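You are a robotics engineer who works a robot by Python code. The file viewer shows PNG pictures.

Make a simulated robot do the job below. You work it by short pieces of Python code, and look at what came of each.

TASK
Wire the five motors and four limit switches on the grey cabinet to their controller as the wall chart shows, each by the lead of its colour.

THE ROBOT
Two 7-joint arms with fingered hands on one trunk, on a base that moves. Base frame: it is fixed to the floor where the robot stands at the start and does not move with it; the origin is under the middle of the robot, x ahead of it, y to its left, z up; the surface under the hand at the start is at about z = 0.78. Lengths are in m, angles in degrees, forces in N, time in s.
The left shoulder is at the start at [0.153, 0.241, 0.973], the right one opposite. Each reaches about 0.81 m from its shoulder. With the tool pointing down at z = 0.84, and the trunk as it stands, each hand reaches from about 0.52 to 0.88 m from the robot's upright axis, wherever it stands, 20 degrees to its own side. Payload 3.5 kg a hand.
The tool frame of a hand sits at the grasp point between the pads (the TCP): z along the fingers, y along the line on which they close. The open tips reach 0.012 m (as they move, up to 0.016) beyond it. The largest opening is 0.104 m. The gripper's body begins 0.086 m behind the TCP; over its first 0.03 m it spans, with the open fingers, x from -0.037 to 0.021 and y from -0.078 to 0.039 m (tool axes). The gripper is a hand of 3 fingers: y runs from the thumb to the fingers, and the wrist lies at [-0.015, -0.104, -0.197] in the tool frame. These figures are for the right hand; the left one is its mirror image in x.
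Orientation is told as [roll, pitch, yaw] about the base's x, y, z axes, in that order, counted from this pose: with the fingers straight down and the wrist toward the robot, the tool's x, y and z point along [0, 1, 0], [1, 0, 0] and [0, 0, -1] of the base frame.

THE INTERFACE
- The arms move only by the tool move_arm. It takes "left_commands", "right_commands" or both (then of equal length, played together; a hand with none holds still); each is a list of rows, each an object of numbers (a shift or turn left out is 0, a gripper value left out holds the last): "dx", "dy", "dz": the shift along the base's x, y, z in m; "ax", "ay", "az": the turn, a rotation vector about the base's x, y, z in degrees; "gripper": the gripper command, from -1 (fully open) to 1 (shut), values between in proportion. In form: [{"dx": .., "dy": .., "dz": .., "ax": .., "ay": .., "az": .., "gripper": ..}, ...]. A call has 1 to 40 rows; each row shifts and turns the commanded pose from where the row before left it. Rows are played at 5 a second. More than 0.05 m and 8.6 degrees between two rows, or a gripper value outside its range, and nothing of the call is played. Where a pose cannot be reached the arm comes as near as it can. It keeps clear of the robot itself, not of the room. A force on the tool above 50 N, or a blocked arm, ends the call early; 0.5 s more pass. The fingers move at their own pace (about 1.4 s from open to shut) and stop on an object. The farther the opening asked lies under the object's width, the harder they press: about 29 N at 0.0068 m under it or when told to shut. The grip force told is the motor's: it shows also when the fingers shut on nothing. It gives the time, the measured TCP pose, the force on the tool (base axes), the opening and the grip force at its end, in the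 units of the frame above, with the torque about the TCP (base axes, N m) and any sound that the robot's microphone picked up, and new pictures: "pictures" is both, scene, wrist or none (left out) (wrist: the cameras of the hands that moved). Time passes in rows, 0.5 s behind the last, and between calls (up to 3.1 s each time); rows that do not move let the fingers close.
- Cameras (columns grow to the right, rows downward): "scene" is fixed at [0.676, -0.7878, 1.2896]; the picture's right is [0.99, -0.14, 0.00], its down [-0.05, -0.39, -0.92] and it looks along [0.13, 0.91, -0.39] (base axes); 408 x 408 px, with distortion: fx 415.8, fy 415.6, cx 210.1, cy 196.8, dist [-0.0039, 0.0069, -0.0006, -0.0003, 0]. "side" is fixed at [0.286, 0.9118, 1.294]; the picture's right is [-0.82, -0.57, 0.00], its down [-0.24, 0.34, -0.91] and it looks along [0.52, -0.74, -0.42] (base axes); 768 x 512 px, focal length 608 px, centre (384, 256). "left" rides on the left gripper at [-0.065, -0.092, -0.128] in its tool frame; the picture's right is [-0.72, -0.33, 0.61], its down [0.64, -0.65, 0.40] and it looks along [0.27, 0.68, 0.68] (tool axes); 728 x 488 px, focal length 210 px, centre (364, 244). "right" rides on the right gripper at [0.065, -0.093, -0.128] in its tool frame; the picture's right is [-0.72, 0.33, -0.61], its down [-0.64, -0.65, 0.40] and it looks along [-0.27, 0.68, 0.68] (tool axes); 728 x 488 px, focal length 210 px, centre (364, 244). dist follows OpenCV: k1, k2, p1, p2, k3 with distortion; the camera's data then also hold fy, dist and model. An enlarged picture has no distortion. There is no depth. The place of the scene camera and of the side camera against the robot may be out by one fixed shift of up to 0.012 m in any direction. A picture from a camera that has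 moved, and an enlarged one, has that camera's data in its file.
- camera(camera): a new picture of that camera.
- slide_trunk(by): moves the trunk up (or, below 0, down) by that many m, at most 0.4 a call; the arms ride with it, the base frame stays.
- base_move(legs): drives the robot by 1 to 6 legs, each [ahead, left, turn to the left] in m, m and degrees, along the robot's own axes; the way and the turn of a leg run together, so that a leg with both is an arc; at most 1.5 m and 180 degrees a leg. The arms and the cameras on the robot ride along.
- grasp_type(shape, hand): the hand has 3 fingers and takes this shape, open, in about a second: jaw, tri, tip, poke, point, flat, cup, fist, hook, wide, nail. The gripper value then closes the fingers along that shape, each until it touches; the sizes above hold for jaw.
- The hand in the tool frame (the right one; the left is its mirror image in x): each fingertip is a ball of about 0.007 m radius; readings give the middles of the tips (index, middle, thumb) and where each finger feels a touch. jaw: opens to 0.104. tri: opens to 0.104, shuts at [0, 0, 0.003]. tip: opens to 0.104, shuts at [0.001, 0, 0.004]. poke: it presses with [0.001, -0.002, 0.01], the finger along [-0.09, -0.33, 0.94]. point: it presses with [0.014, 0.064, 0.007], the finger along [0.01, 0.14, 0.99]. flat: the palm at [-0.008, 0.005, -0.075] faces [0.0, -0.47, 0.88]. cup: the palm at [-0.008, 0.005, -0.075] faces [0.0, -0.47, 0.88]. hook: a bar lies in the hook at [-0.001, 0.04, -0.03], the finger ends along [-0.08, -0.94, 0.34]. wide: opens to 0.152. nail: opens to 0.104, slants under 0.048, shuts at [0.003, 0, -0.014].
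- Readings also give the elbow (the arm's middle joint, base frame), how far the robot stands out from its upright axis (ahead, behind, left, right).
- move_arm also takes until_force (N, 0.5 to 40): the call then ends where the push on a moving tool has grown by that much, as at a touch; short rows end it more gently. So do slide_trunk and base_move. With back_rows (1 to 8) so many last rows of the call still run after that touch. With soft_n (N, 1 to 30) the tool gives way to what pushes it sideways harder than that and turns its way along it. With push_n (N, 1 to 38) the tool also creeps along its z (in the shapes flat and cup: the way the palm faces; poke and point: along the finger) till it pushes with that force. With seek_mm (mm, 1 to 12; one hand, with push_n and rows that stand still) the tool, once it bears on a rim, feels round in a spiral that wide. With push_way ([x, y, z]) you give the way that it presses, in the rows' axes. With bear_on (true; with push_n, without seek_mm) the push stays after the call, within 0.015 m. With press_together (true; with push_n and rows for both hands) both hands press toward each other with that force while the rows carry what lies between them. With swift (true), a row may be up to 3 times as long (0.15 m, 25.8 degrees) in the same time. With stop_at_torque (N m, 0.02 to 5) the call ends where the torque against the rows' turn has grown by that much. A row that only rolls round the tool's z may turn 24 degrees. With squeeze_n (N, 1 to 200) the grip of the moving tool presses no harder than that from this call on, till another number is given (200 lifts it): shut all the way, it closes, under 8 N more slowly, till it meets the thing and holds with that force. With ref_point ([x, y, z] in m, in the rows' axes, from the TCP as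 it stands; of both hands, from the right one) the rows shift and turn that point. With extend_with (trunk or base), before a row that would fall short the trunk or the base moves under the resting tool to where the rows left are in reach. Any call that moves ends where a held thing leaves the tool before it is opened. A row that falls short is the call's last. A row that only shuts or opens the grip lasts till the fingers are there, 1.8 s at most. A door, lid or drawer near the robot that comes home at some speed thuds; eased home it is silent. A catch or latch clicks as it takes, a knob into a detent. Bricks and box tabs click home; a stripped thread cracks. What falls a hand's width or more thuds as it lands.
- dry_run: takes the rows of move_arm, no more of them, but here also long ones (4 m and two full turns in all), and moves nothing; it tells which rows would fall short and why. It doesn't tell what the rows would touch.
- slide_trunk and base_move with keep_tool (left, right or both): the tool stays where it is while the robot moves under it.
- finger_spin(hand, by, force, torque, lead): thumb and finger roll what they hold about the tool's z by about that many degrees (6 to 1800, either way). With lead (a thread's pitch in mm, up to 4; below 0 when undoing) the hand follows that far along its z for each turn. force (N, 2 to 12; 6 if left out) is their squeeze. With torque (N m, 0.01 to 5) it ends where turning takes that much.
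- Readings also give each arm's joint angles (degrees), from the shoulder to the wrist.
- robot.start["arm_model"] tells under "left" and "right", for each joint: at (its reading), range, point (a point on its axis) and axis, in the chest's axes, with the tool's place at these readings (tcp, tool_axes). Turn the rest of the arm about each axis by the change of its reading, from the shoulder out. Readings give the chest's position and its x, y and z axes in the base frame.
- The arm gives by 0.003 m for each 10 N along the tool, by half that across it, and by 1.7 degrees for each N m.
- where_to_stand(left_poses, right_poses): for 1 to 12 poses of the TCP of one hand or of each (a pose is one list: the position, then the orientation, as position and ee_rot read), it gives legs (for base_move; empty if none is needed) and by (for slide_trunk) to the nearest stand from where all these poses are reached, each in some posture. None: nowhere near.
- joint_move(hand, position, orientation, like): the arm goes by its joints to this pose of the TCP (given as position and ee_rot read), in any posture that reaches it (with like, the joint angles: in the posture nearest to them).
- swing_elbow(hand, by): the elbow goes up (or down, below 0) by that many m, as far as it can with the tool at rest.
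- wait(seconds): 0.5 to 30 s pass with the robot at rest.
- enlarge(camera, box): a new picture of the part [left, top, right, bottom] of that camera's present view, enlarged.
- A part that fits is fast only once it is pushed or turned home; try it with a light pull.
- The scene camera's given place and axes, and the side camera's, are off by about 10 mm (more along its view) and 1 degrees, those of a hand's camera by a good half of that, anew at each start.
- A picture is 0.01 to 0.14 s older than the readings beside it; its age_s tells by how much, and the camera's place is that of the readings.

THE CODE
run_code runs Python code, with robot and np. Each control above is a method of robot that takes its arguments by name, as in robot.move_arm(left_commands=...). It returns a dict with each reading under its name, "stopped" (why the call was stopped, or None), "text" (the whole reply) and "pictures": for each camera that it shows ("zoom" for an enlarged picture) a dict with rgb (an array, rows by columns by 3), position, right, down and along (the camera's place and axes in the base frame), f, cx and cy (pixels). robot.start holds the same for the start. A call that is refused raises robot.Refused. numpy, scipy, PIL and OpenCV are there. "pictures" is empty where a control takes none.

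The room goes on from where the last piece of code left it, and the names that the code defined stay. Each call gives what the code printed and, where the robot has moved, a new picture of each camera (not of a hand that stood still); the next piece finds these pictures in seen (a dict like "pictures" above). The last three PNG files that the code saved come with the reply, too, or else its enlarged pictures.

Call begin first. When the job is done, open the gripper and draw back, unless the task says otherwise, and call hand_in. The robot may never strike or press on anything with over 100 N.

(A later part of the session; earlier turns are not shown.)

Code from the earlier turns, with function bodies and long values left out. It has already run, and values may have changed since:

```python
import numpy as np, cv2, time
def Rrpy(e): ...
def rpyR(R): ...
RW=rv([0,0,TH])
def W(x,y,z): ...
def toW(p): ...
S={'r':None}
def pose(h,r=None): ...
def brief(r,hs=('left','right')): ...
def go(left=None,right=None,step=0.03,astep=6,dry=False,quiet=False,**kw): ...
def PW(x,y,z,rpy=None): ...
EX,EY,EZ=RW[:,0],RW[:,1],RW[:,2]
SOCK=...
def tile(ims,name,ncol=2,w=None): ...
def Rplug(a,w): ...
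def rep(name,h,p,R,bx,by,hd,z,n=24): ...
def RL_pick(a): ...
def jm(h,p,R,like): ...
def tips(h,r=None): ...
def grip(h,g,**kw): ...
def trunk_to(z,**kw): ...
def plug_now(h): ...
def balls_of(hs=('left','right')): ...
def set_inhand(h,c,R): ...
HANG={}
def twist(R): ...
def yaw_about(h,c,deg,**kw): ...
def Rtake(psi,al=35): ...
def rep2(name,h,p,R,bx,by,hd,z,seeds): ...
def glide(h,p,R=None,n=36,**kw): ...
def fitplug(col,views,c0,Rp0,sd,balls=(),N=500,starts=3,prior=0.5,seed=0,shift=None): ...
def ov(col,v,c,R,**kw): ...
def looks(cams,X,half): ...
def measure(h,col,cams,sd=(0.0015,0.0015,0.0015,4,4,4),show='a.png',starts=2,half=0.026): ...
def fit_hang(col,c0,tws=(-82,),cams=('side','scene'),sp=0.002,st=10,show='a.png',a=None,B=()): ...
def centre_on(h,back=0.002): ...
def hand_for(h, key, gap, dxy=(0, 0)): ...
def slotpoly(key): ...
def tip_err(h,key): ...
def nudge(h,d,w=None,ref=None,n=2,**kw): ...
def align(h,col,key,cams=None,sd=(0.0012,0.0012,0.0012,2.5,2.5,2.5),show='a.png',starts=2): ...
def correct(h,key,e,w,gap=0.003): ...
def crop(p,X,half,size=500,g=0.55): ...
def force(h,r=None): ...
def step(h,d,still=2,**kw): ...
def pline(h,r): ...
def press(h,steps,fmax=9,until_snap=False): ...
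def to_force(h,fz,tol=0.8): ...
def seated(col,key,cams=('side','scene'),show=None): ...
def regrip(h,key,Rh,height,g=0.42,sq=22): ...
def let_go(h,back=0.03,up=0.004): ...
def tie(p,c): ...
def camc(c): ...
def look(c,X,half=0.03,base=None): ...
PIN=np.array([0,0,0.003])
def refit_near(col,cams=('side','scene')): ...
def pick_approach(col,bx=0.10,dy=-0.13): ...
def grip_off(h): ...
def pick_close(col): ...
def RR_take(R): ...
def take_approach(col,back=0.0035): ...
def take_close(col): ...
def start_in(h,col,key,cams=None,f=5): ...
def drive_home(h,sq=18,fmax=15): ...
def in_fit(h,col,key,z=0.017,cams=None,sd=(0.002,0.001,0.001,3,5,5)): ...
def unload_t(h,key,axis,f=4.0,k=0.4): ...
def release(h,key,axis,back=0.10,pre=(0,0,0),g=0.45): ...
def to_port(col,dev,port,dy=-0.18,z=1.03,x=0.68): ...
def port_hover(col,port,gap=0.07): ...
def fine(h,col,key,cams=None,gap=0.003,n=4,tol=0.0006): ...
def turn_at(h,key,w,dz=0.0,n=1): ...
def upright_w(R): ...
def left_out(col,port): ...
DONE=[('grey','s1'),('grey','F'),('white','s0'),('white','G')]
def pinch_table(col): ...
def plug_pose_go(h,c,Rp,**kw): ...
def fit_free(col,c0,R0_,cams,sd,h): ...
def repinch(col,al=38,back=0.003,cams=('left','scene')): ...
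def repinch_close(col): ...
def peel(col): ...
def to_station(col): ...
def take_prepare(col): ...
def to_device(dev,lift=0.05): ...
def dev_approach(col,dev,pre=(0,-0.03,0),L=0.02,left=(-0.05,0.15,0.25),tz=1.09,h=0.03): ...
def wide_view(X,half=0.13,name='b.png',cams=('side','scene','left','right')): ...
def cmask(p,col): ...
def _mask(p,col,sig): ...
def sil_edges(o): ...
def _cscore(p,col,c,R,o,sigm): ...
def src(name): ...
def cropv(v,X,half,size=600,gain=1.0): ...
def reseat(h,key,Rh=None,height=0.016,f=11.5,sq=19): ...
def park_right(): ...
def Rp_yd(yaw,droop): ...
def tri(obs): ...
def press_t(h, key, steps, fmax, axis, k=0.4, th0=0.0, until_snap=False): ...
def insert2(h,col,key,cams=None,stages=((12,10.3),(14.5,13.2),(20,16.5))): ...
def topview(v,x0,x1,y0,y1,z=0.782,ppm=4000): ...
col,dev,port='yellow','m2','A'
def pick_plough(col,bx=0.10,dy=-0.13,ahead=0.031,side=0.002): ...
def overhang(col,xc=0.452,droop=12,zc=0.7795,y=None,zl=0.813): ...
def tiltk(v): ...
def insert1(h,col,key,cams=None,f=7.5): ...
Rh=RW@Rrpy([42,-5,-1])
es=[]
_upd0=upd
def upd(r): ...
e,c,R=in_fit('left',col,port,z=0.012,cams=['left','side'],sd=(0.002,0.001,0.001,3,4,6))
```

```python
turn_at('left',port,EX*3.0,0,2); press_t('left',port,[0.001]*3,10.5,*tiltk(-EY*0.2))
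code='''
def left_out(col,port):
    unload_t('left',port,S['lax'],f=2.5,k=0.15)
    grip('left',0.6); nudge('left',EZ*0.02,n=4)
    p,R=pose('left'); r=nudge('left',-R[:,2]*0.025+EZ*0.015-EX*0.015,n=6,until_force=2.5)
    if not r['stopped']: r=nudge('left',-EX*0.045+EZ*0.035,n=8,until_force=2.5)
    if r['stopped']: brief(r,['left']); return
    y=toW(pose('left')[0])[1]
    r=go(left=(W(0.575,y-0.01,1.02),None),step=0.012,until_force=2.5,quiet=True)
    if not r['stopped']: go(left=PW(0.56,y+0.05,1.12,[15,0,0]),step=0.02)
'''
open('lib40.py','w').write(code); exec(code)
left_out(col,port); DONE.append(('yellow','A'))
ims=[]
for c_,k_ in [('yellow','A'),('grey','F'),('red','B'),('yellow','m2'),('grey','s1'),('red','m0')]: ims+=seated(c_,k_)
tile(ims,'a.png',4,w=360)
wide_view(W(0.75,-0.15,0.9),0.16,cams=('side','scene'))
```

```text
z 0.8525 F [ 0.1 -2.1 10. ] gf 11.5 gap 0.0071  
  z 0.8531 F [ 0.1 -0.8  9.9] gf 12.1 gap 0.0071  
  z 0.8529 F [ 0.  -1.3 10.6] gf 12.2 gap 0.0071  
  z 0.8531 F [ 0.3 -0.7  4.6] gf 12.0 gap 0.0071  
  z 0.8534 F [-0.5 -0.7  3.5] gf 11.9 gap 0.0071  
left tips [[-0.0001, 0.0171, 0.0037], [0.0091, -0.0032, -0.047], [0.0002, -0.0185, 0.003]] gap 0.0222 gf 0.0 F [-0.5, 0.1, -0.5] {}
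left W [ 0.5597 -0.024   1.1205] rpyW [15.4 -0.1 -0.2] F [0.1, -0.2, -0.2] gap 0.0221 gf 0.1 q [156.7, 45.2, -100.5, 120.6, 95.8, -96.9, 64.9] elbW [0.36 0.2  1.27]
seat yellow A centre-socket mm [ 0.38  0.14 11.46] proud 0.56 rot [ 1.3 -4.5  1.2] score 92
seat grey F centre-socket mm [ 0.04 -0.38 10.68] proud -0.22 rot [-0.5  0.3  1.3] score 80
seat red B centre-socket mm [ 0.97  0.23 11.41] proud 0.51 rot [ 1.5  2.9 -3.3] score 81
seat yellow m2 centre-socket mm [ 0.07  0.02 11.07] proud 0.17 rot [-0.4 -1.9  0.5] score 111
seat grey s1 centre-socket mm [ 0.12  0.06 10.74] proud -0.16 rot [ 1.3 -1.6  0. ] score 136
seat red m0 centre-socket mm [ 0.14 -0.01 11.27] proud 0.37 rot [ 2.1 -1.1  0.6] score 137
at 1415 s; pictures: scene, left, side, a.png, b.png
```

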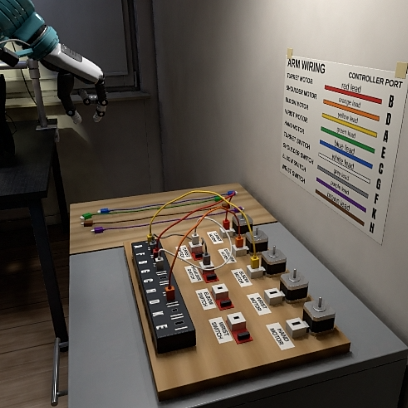

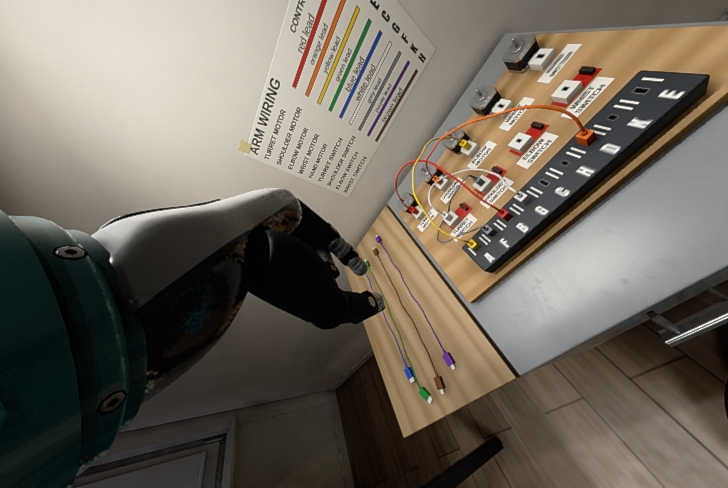

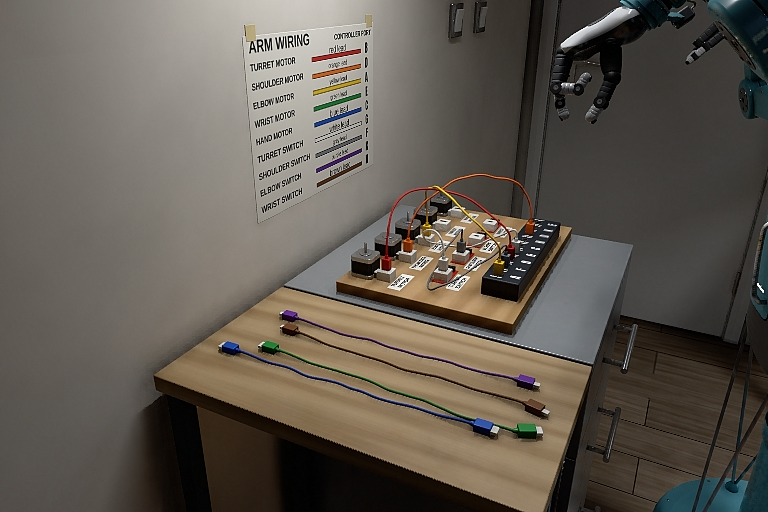

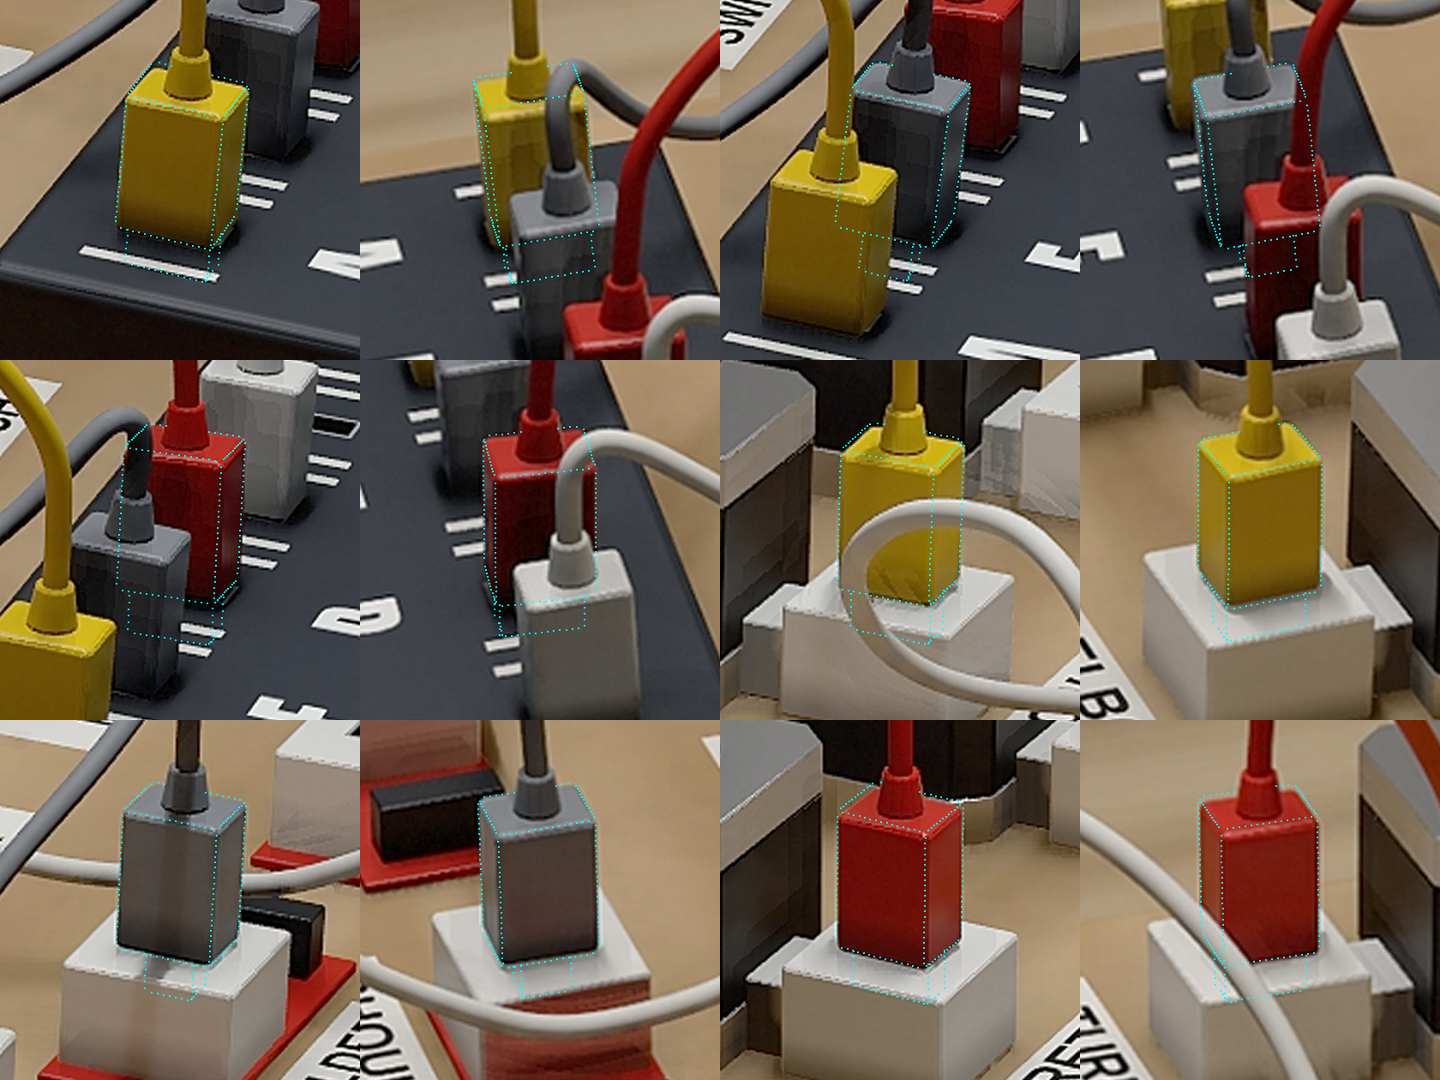

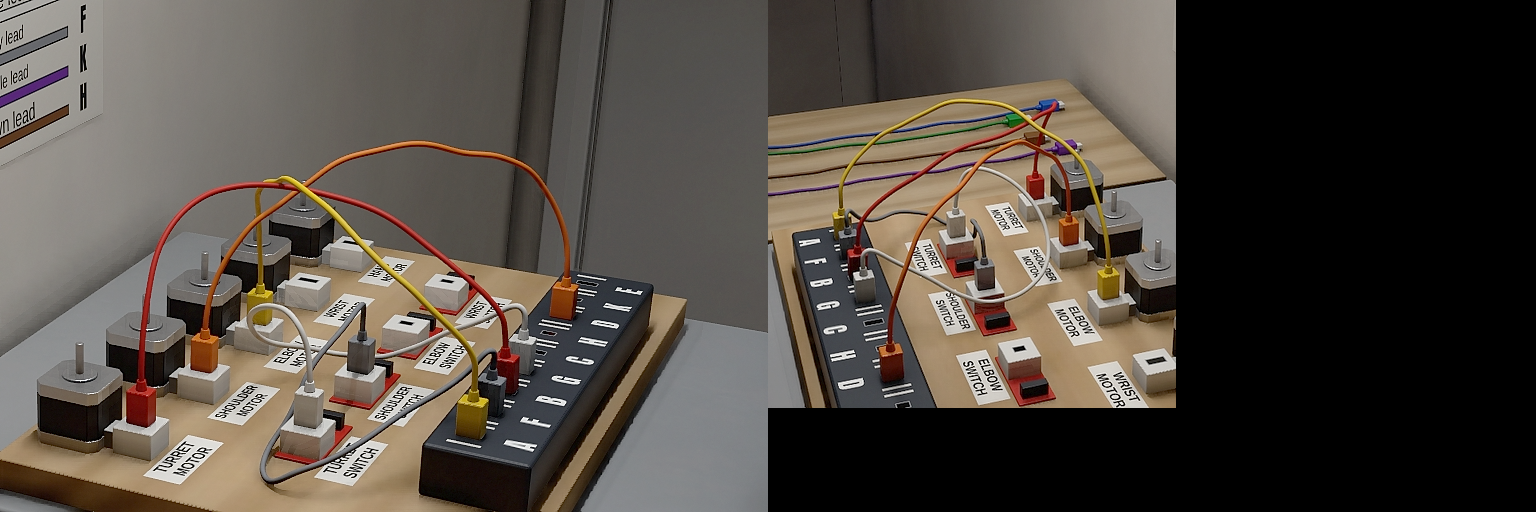

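```python
col,dev,port='purple','s2','K'
ims=refit_near(col)
pick_approach(col)
ims+=pinch_table(col)
t=S['r']['left_fingertips']
if t[0][1]-t[2][1]>0.021:
    overhang(col)
    t=S['r']['left_fingertips']
    if t[0][1]-t[2][1]>0.021:
        grip('left',0.3); step('left',np.zeros(3),4)
        ims+=repinch(col)
tile(ims,'a.png',4)
```

```text
purple [0.5502 0.1545 0.7858] moved [ 0.   0.1 -0. ] score 141
base [0.108  0.0198 0.    ] None
left W [0.5801 0.154  0.9797] rpyW [-44.9   0.  -89.5] F [0.2, 0.3, -0.6] gap 0.0221 gf 0.0 q [105.8, 31.8, -88.0, 66.7, 145.9, -98.2, -32.7] elbW [0.49 0.39 1.09]
left tips [[0.0001, 0.0213, 0.0042], [0.0094, -0.003, -0.047], [-0.0001, -0.0216, 0.0027]] gap 0.0283 gf 0.0 F [-0.3, -0.1, -0.1] {}
left tips [[-0.0015, 0.0137, 0.0032], [0.0084, -0.0038, -0.049], [-0.0002, -0.016, 0.0017]] gap 0.0231 gf 0.2 F [0.3, -0.1, -0.2] {}
left W [0.5518 0.1543 0.8127] rpyW [-44.9   0.1 -89.4] F [0.0, 0.1, -0.3] gap 0.0211 gf 0.0 q [89.1, 33.1, -92.8, 69.5, 137.4, -85.8, -45.7] elbW [0.47 0.4  1.02]
left W [0.5572 0.1557 0.7917] rpyW [-45.1  -0.3 -89.4] F [-0.9, 0.9, 1.8] gap 0.0215 gf 0.0 q [86.5, 31.2, -92.4, 65.3, 136.4, -86.3, -48.6] elbW [0.47 0.39 1.  ]
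STOPPED stopped in row 6 (left hand): the force on the tool changed by as much as was asked; the commanded pose now lies on the row's line, as far along as the tool got
tips-plug [[ -3.6  17.2   3.2]
 [ -4.1 -20.1   3.9]] z [0.789  0.7898] [None, None, [0.0051, -0.021, 0.0114]]
left tips [[-0.0002, 0.0118, 0.0043], [0.0091, -0.0042, -0.0473], [-0.0009, -0.0154, 0.0029]] gap 0.0092 gf 2.4 F [0.9, 0.0, 3.5] {'left_touch': [[0.0012, 0.0092, 0.007], None, [0.0023, -0.0124, 0.0075]]}
z [0.7887 0.79  ]
fit [52.9] d [-1.1  1.5 -1.4  0.2 -1.7 -4.7] alt [-1.1  1.5 -1.4  0.2 -1.7 -4.7] inhand mm [ 0.6 -0.3  9.4] alpha -46.9 ay -4.6 shifts {}
grip off [-3.4 -1.8  5. ]
left W [0.4561 0.1522 0.7882] rpyW [-31.2  -1.2 -85.3] F [0.6, 0.3, -0.5] gap 0.0113 gf 2.8 q [85.6, 53.7, -94.3, 110.9, 121.5, -58.5, -35.2] elbW [0.4  0.49 1.02]
left tips [[-0.0001, 0.0253, 0.0036], [0.0091, -0.0041, -0.0475], [0.0, -0.0259, 0.0031]] gap 0.0349 gf 0.0 F [0.8, 0.4, -0.7] {}
free [0.4537 0.1558 0.7704] axis [-0.87 -0.01 -0.49] w [ 0.03 -1.   -0.04] [106, 106] {'scene': [-0.7, 0.1, 0.4]}
left W [0.4573 0.1568 0.7753] rpyW [-22.5   2.2 -88.1] F [-0.6, 0.3, -0.7] gap 0.0351 gf 0.1 q [87.5, 54.1, -96.4, 116.3, 110.4, -55.5, -31.4] elbW [0.4  0.49 1.03]
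free [0.4554 0.1549 0.7694] axis [-0.89  0.   -0.46] w [ 0.   -1.   -0.02] [108, 108] {'scene': [-1.9, 0.5, 1.4]}
  e (a,w,t) mm [-0.4  1.  -1.3]
free [0.4545 0.1554 0.7693] axis [-0.88 -0.01 -0.47] w [ 0.02 -1.   -0.02] [117, 117] {'scene': [-1.2, 0.6, 1.4]}
  e (a,w,t) mm [ 0.   0.7 -0.1]
at 1442 s; pictures: scene, right, left, side, a.png
```

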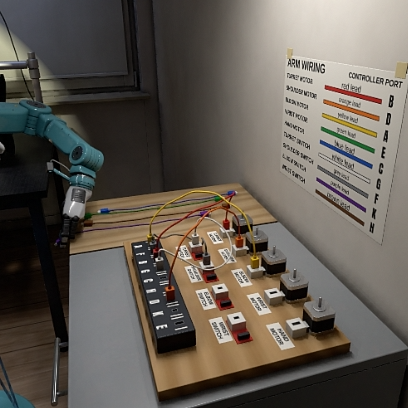

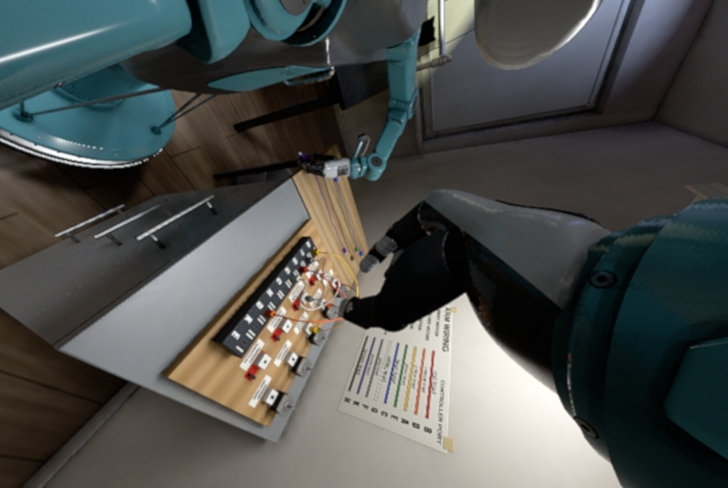

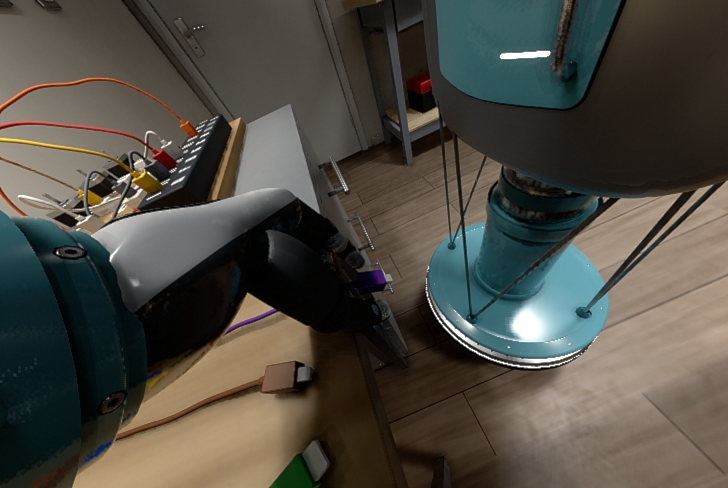

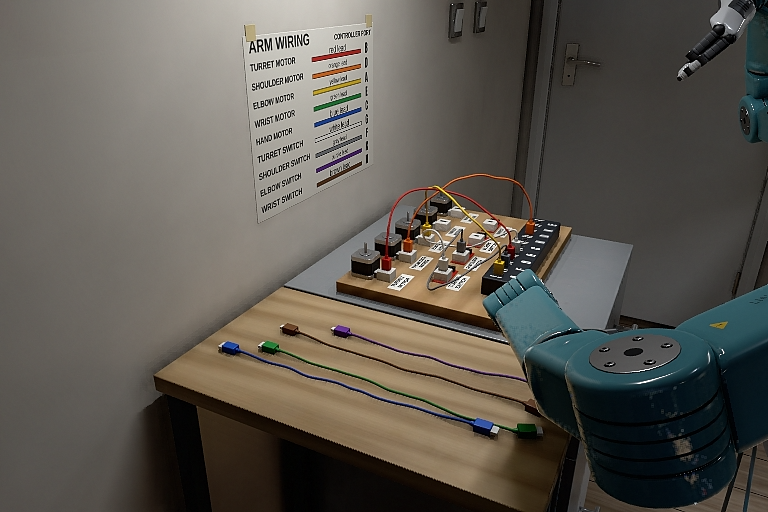

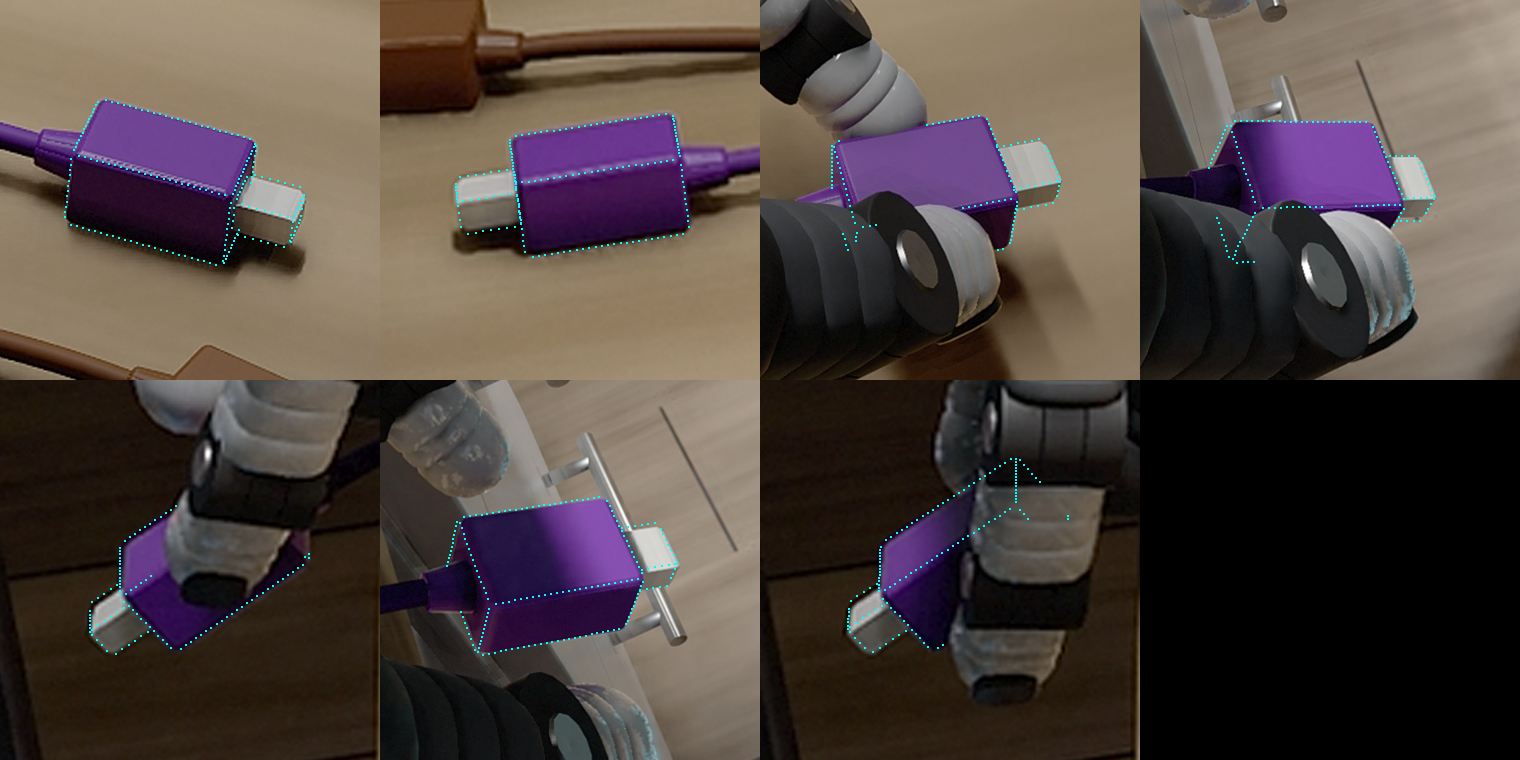

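```python
ims=repinch_close(col)
off=grip_off('left')
if abs(off[2])<2.2 and S['r']['left_grasp_force']>7:
    peel(col); ims+=to_station(col)
    print('psi',rpyR(RW.T@RR_take(HANG['R']))[2]-90)
tile(ims,'a.png',4)
```

```text
left tips [[-0.0004, 0.0178, 0.0029], [0.0081, -0.0042, -0.049], [-0.0017, -0.0187, 0.0026]] gap 0.026 gf 0.0 F [0.7, -0.1, -1.1] {}
left tips [[-0.0007, 0.0119, 0.004], [0.0087, -0.0042, -0.0504], [0.0001, -0.014, 0.0029]] gap 0.0098 gf 4.9 F [0.7, 0.2, -0.7] {'left_touch': [[-0.0005, 0.0071, 0.0046], None, [0.0, -0.008, 0.0034]]}
left tips [[-0.0005, 0.011, 0.0043], [0.0095, -0.0027, -0.0566], [0.0001, -0.014, 0.0029]] gap 0.0103 gf 8.8 F [-0.1, -0.4, 0.5] {'left_touch': [[-0.0011, 0.0074, 0.0039], None, [0.0007, -0.0074, 0.0026]]}
fit [101.0, 100.9] d [-0.  -1.2  0.6 -1.4  0.9 -2.3] alt [ 0.  -1.2  0.6 -1.8  1.  -2.4] inhand mm [-2.8 -0.4  5.7] alpha -38.4 ay -2.8 shifts {'scene': [-1.2, 0.2, 0.7]}
grip off [-3.3 -1.2 -0.7]
left W [0.6904 0.1258 1.3092] rpyW [-89.6   0.1   0.3] F [0.6, 0.8, -0.1] gap 0.0088 gf 9.4 q [134.0, 53.8, -91.1, 95.8, 130.0, -22.3, 72.2] elbW [0.39 0.49 1.19]
chest [0.1606, 0.0448, 1.1701] None
base [ 0.1089  0.168  -0.1   ] None
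left W [0.6952 0.0446 1.3857] rpyW [-89.6   0.    0. ] F [0.3, -0.1, 0.8] gap 0.0096 gf 9.3 q [105.4, 12.0, -57.7, 79.6, 62.7, -37.8, 112.5] elbW [0.48 0.45 1.21]
hang [0.693  0.0834 1.0072] twist 0.4 axis [-0.021 -0.013 -1.   ] [(123, -15), (158, 0), (107, 61)] {'side': [0.1, 0.1, -0.1], 'scene': [-0.2, 0.1, 0.4]}
psi 0.4307984811138681
at 1473 s; pictures: scene, right, left, side, a.png
```

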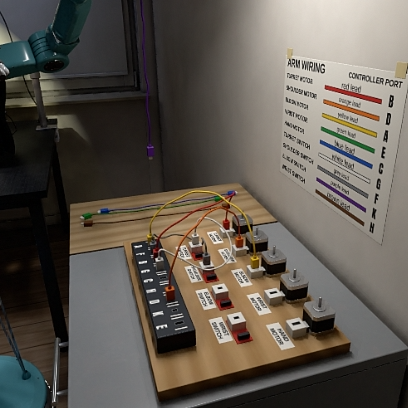

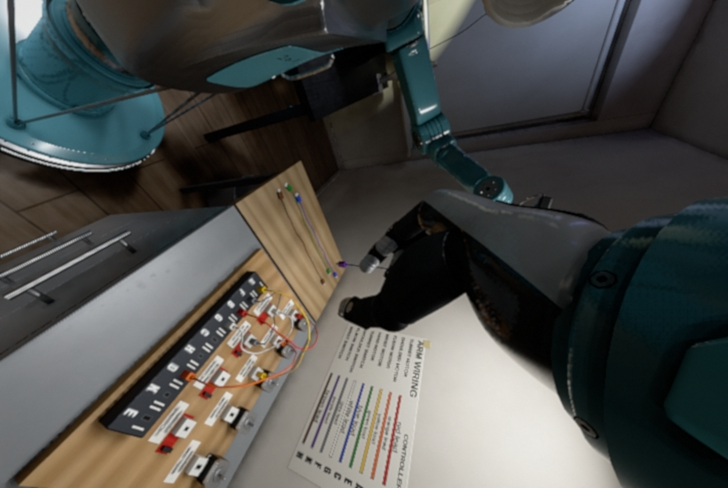

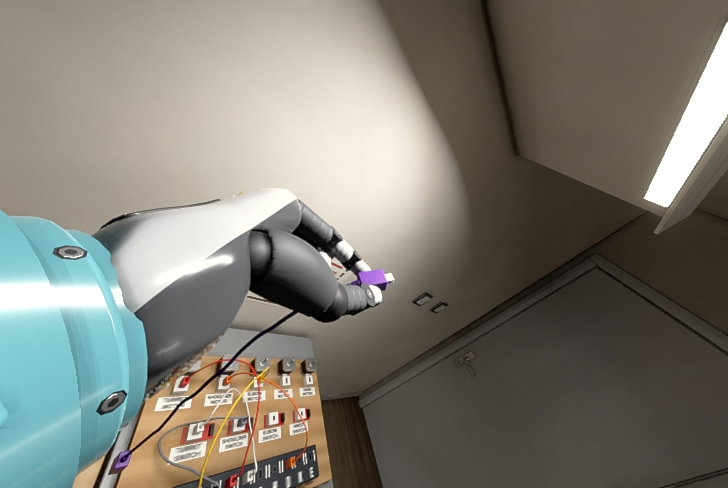

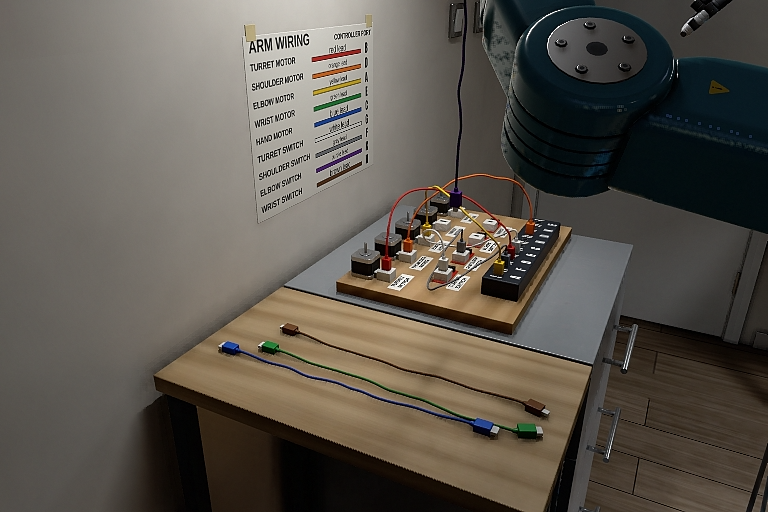

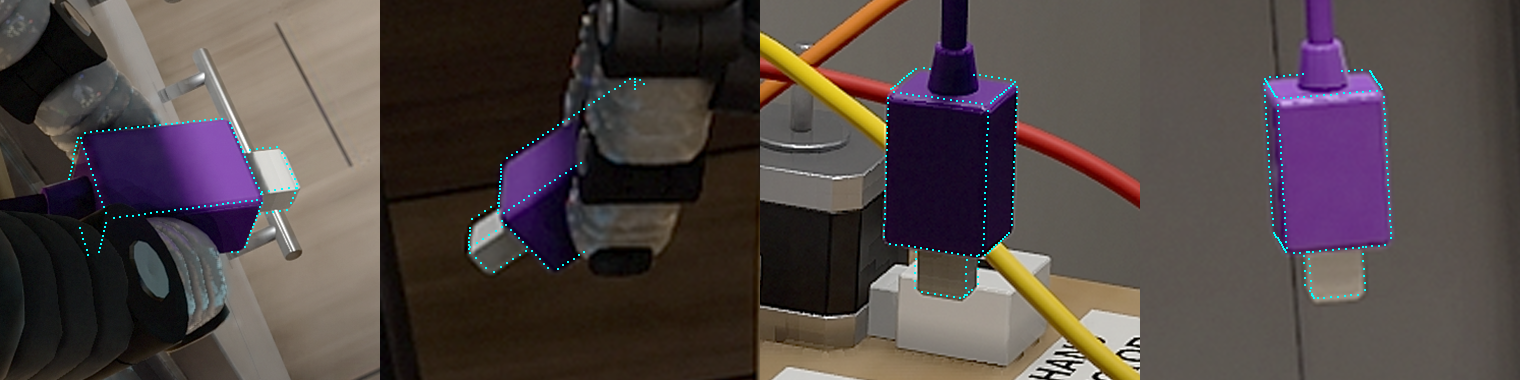

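```python
take_prepare(col); ims=take_approach(col,back=0.004)
e=HANG['c']-HANG['R'][:,0]*0.004-tips('right')[[0,2]].mean(0); el=e@HANG['R']
if abs(el[1])<0.002 and abs(el[0])<0.0028:
    ims+=take_close(col); off=grip_off('right')
    t=S['r']['right_fingertips']
    if abs(off[1])<2.5 and t[0][1]-t[2][1]>0.018: to_device(dev,lift=0.08)
tile(ims,'a.png',3)
```

```text
psi 0
right tips [[0.0002, 0.0249, 0.0042], [-0.0088, -0.0035, -0.0477], [0.0003, -0.0262, 0.0028]] gap 0.0359 gf 0.1 F [0.3, 0.3, -0.7] {'left_touch': [[-0.0004, 0.0072, 0.0034], None, [-0.0012, -0.0071, 0.0029]]}
right W [0.5824 0.082  1.0182] rpyW [-34.    0.5  90.1] F [-0.1, 0.7, -1.0] gap 0.0363 gf 0.0 q [66.7, 39.9, -46.6, 128.5, 64.2, -76.2, -27.6] elbW [ 0.4  -0.25  1.05]
right W [0.6902 0.0821 1.0144] rpyW [-33.8   0.6  90.6] F [0.3, -1.0, -0.9] gap 0.0363 gf 0.1 q [72.0, 31.8, -48.1, 101.7, 68.4, -71.0, -46.2] elbW [ 0.43 -0.21  1.06]
hang [0.694  0.0792 1.0065] twist 2.2 axis [-0.02  -0.035 -0.999] [(147, 2)] {'side': [-0.5, -0.2, 0.1], 'scene': [-1.0, 0.4, 0.7], 'right': [0.0, 0.0, 0.0]}
  e (a,w,t) mm [0.7 2.2 2. ]
hang [0.6945 0.0802 1.0072] twist 1.3 axis [-0.028 -0.041 -0.999] [(150, 1)] {'side': [-1.2, -0.4, -0.1], 'scene': [-1.2, 0.1, -0.2], 'right': [0.0, 0.0, 0.0]}
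  e (a,w,t) mm [0.3 1.  0. ]
right tips [[0.0, 0.0171, 0.0032], [-0.0088, -0.0038, -0.0499], [0.0003, -0.0151, 0.0027]] gap 0.0252 gf 0.1 F [-1.3, 0.0, -0.6] {'left_touch': [[-0.0011, 0.0073, 0.0033], None, [0.0002, -0.0078, 0.0032]]}
right tips [[0.0005, 0.0121, 0.0035], [-0.0078, -0.0041, -0.0526], [-0.0007, -0.0101, 0.0035]] gap 0.0107 gf 4.8 F [0.3, 0.3, -0.4] {'left_touch': [[-0.0003, 0.0074, 0.0044], None, [-0.0002, -0.008, 0.0038]], 'right_touch': [[0.0003, 0.0082, 0.0032], None, [-0.0002, -0.0039, 0.003]]}
right tips [[0.0003, 0.0114, 0.0035], [-0.008, -0.0027, -0.0585], [-0.0007, -0.0101, 0.0035]] gap 0.0077 gf 9.1 F [0.8, 0.2, 0.0] {'left_touch': [[-0.0007, 0.0063, 0.0038], None, [-0.0005, -0.0081, 0.0031]], 'right_touch': [[0.0014, 0.008, 0.0038], None, [-0.0001, -0.0034, 0.0027]]}
fit [136.3, 136.3] d [-0.7 -1.6 -2.6 -2.  -2.6  0.1] alt [-0.7 -1.7 -2.5 -1.9 -2.6  0.1] inhand mm [2.9 1.8 6.2] alpha 35.3 ay -4.3 shifts {'side': [-0.7, 0.0, -0.7], 'scene': [-1.0, 0.0, -0.4]}
grip off [-3.9  0.9  1.5]
base [ 0.11   -0.1443  0.2   ] None
left W [ 0.7246 -0.1086  1.3157] rpyW [-75.    0.    0.2] F [-0.1, 0.5, 0.1] gap 0.0082 gf 9.3 q [100.9, 33.0, -55.3, 84.0, 89.2, -47.5, 79.4] elbW [0.45 0.24 1.19]
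right W [ 0.7259 -0.2286  1.0946] rpyW [-35.3  -4.   87.3] F [0.1, 0.4, 0.4] gap 0.0069 gf 9.1 q [80.7, 28.0, -44.4, 93.3, 71.3, -73.6, -45.6] elbW [ 0.46 -0.5   1.1 ]
at 1498 s; pictures: scene, right, left, side, a.png
```

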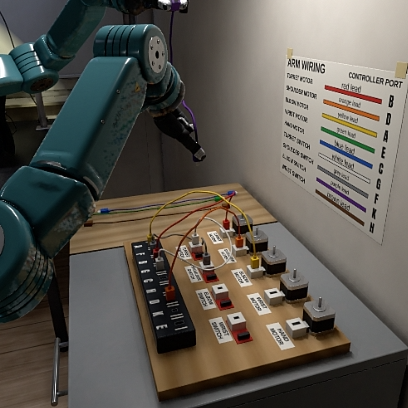

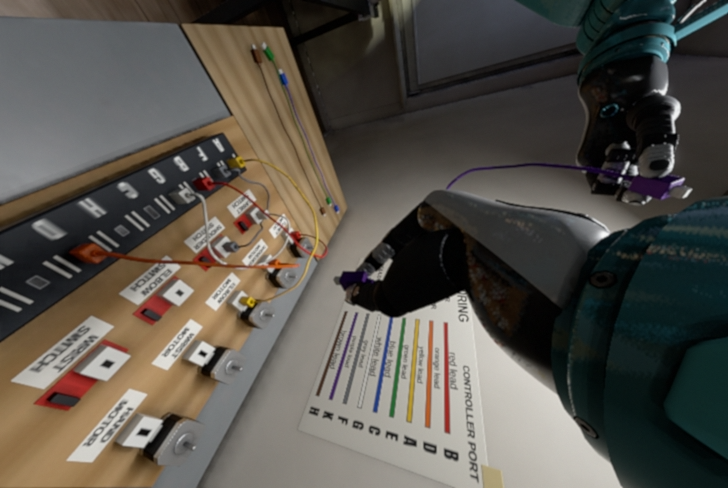

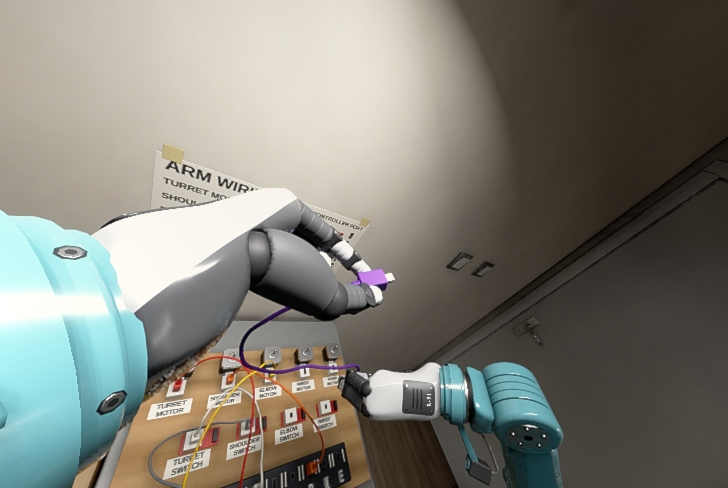

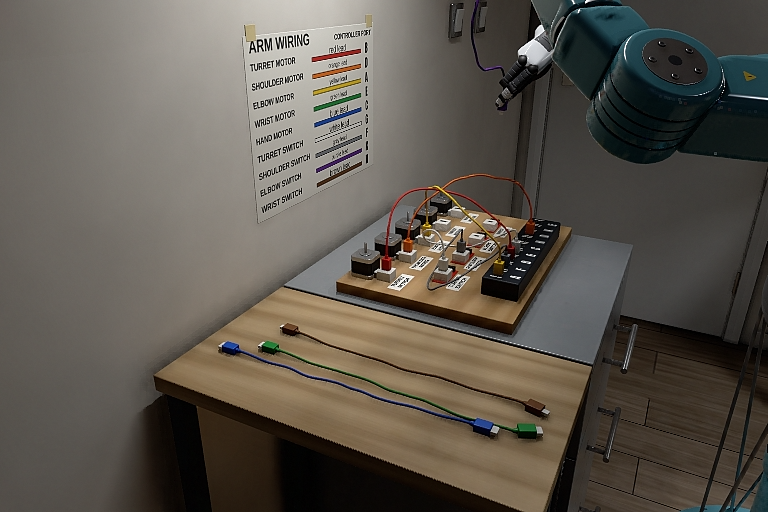

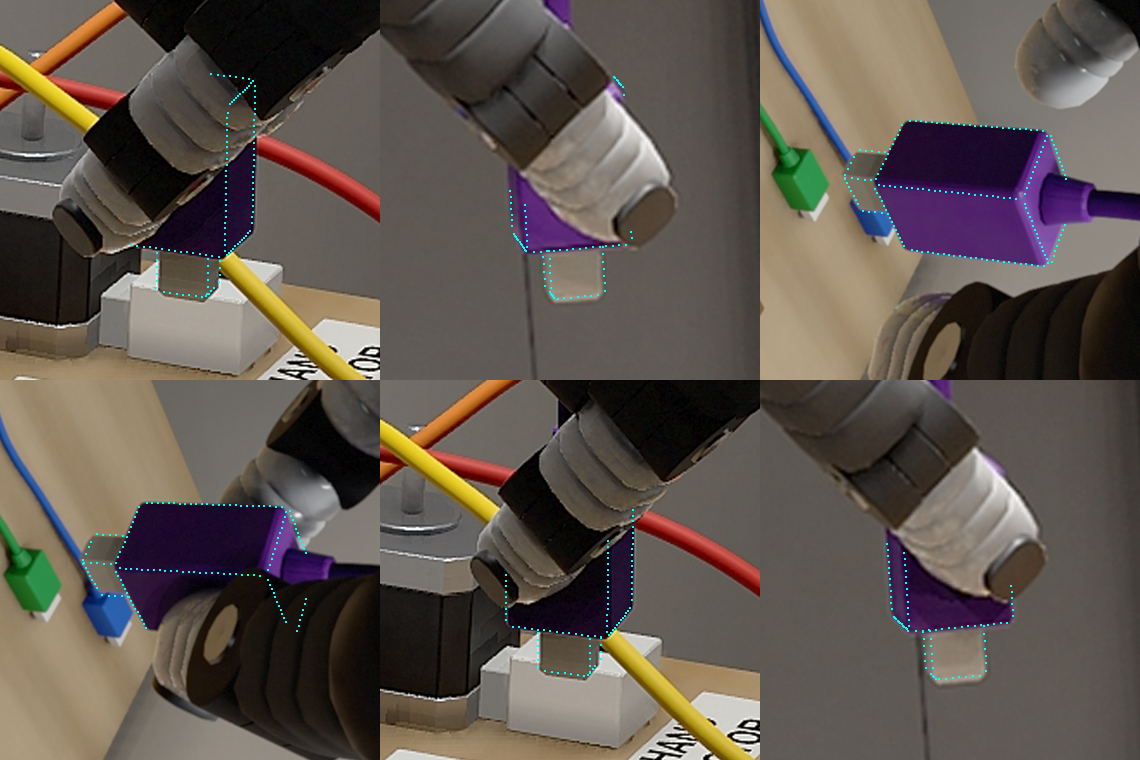

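```python
r=dev_approach(col,dev,pre=(0.006,-0.055,0),L=0.0,left=(-0.03,0.13,0.265),h=0.025)
nudge('left',EZ*0.02-EX*0.01,n=3); r=upd(robot.swing_elbow(hand='left',by=0.2)); brief(r)
wide_view(SOCK[dev]+EZ*0.06-EX*0.04,0.10,cams=('side','scene','right'))
```

```text
left W [ 0.7305 -0.1053  1.1088] rpyW [-70.1   0.1  -0.1] F [0.0, -1.0, 0.0] gap 0.0103 gf 8.4 q [75.2, 27.4, -31.4, 100.1, 67.8, -60.2, 75.2] elbW [0.47 0.22 0.98]
right W [ 0.7642 -0.2949  0.8826] rpyW [-35.4  -4.5  87.3] F [0.2, -0.6, -0.4] gap 0.0079 gf 9.5 q [62.9, 32.5, -34.0, 92.6, 68.9, -66.2, -63.8] elbW [ 0.43 -0.53  0.93]
left W [ 0.7295 -0.1057  1.0871] rpyW [-70.1  -0.1   0.4] F [0.5, 0.2, 0.1] gap 0.0103 gf 9.4 q [71.8, 27.9, -31.7, 101.8, 66.0, -58.2, 75.2] elbW [0.46 0.23 0.96]
right W [ 0.7594 -0.2375  0.8563] rpyW [-34.8  -4.1  87.2] F [-0.5, 0.3, 0.1] gap 0.0079 gf 8.7 q [62.1, 26.2, -38.8, 92.7, 60.9, -63.8, -58.0] elbW [ 0.44 -0.5   0.92]
left W [ 0.7204 -0.1052  1.1064] rpyW [-69.8  -0.1   0.5] F [0.3, -0.1, 0.5] gap 0.0101 gf 9.2 q [127.5, 45.7, -107.7, 103.5, 89.0, -12.5, 95.0] elbW [0.43 0.3  1.17]
right W [ 0.7583 -0.2369  0.8558] rpyW [-35.   -4.2  87.3] F [-0.3, -0.1, -0.5] gap 0.0079 gf 8.7 q [61.7, 26.2, -38.5, 92.9, 60.7, -63.7, -58.2] elbW [ 0.44 -0.5   0.91]
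at 1514 s; pictures: scene, right, left, side, b.png
```

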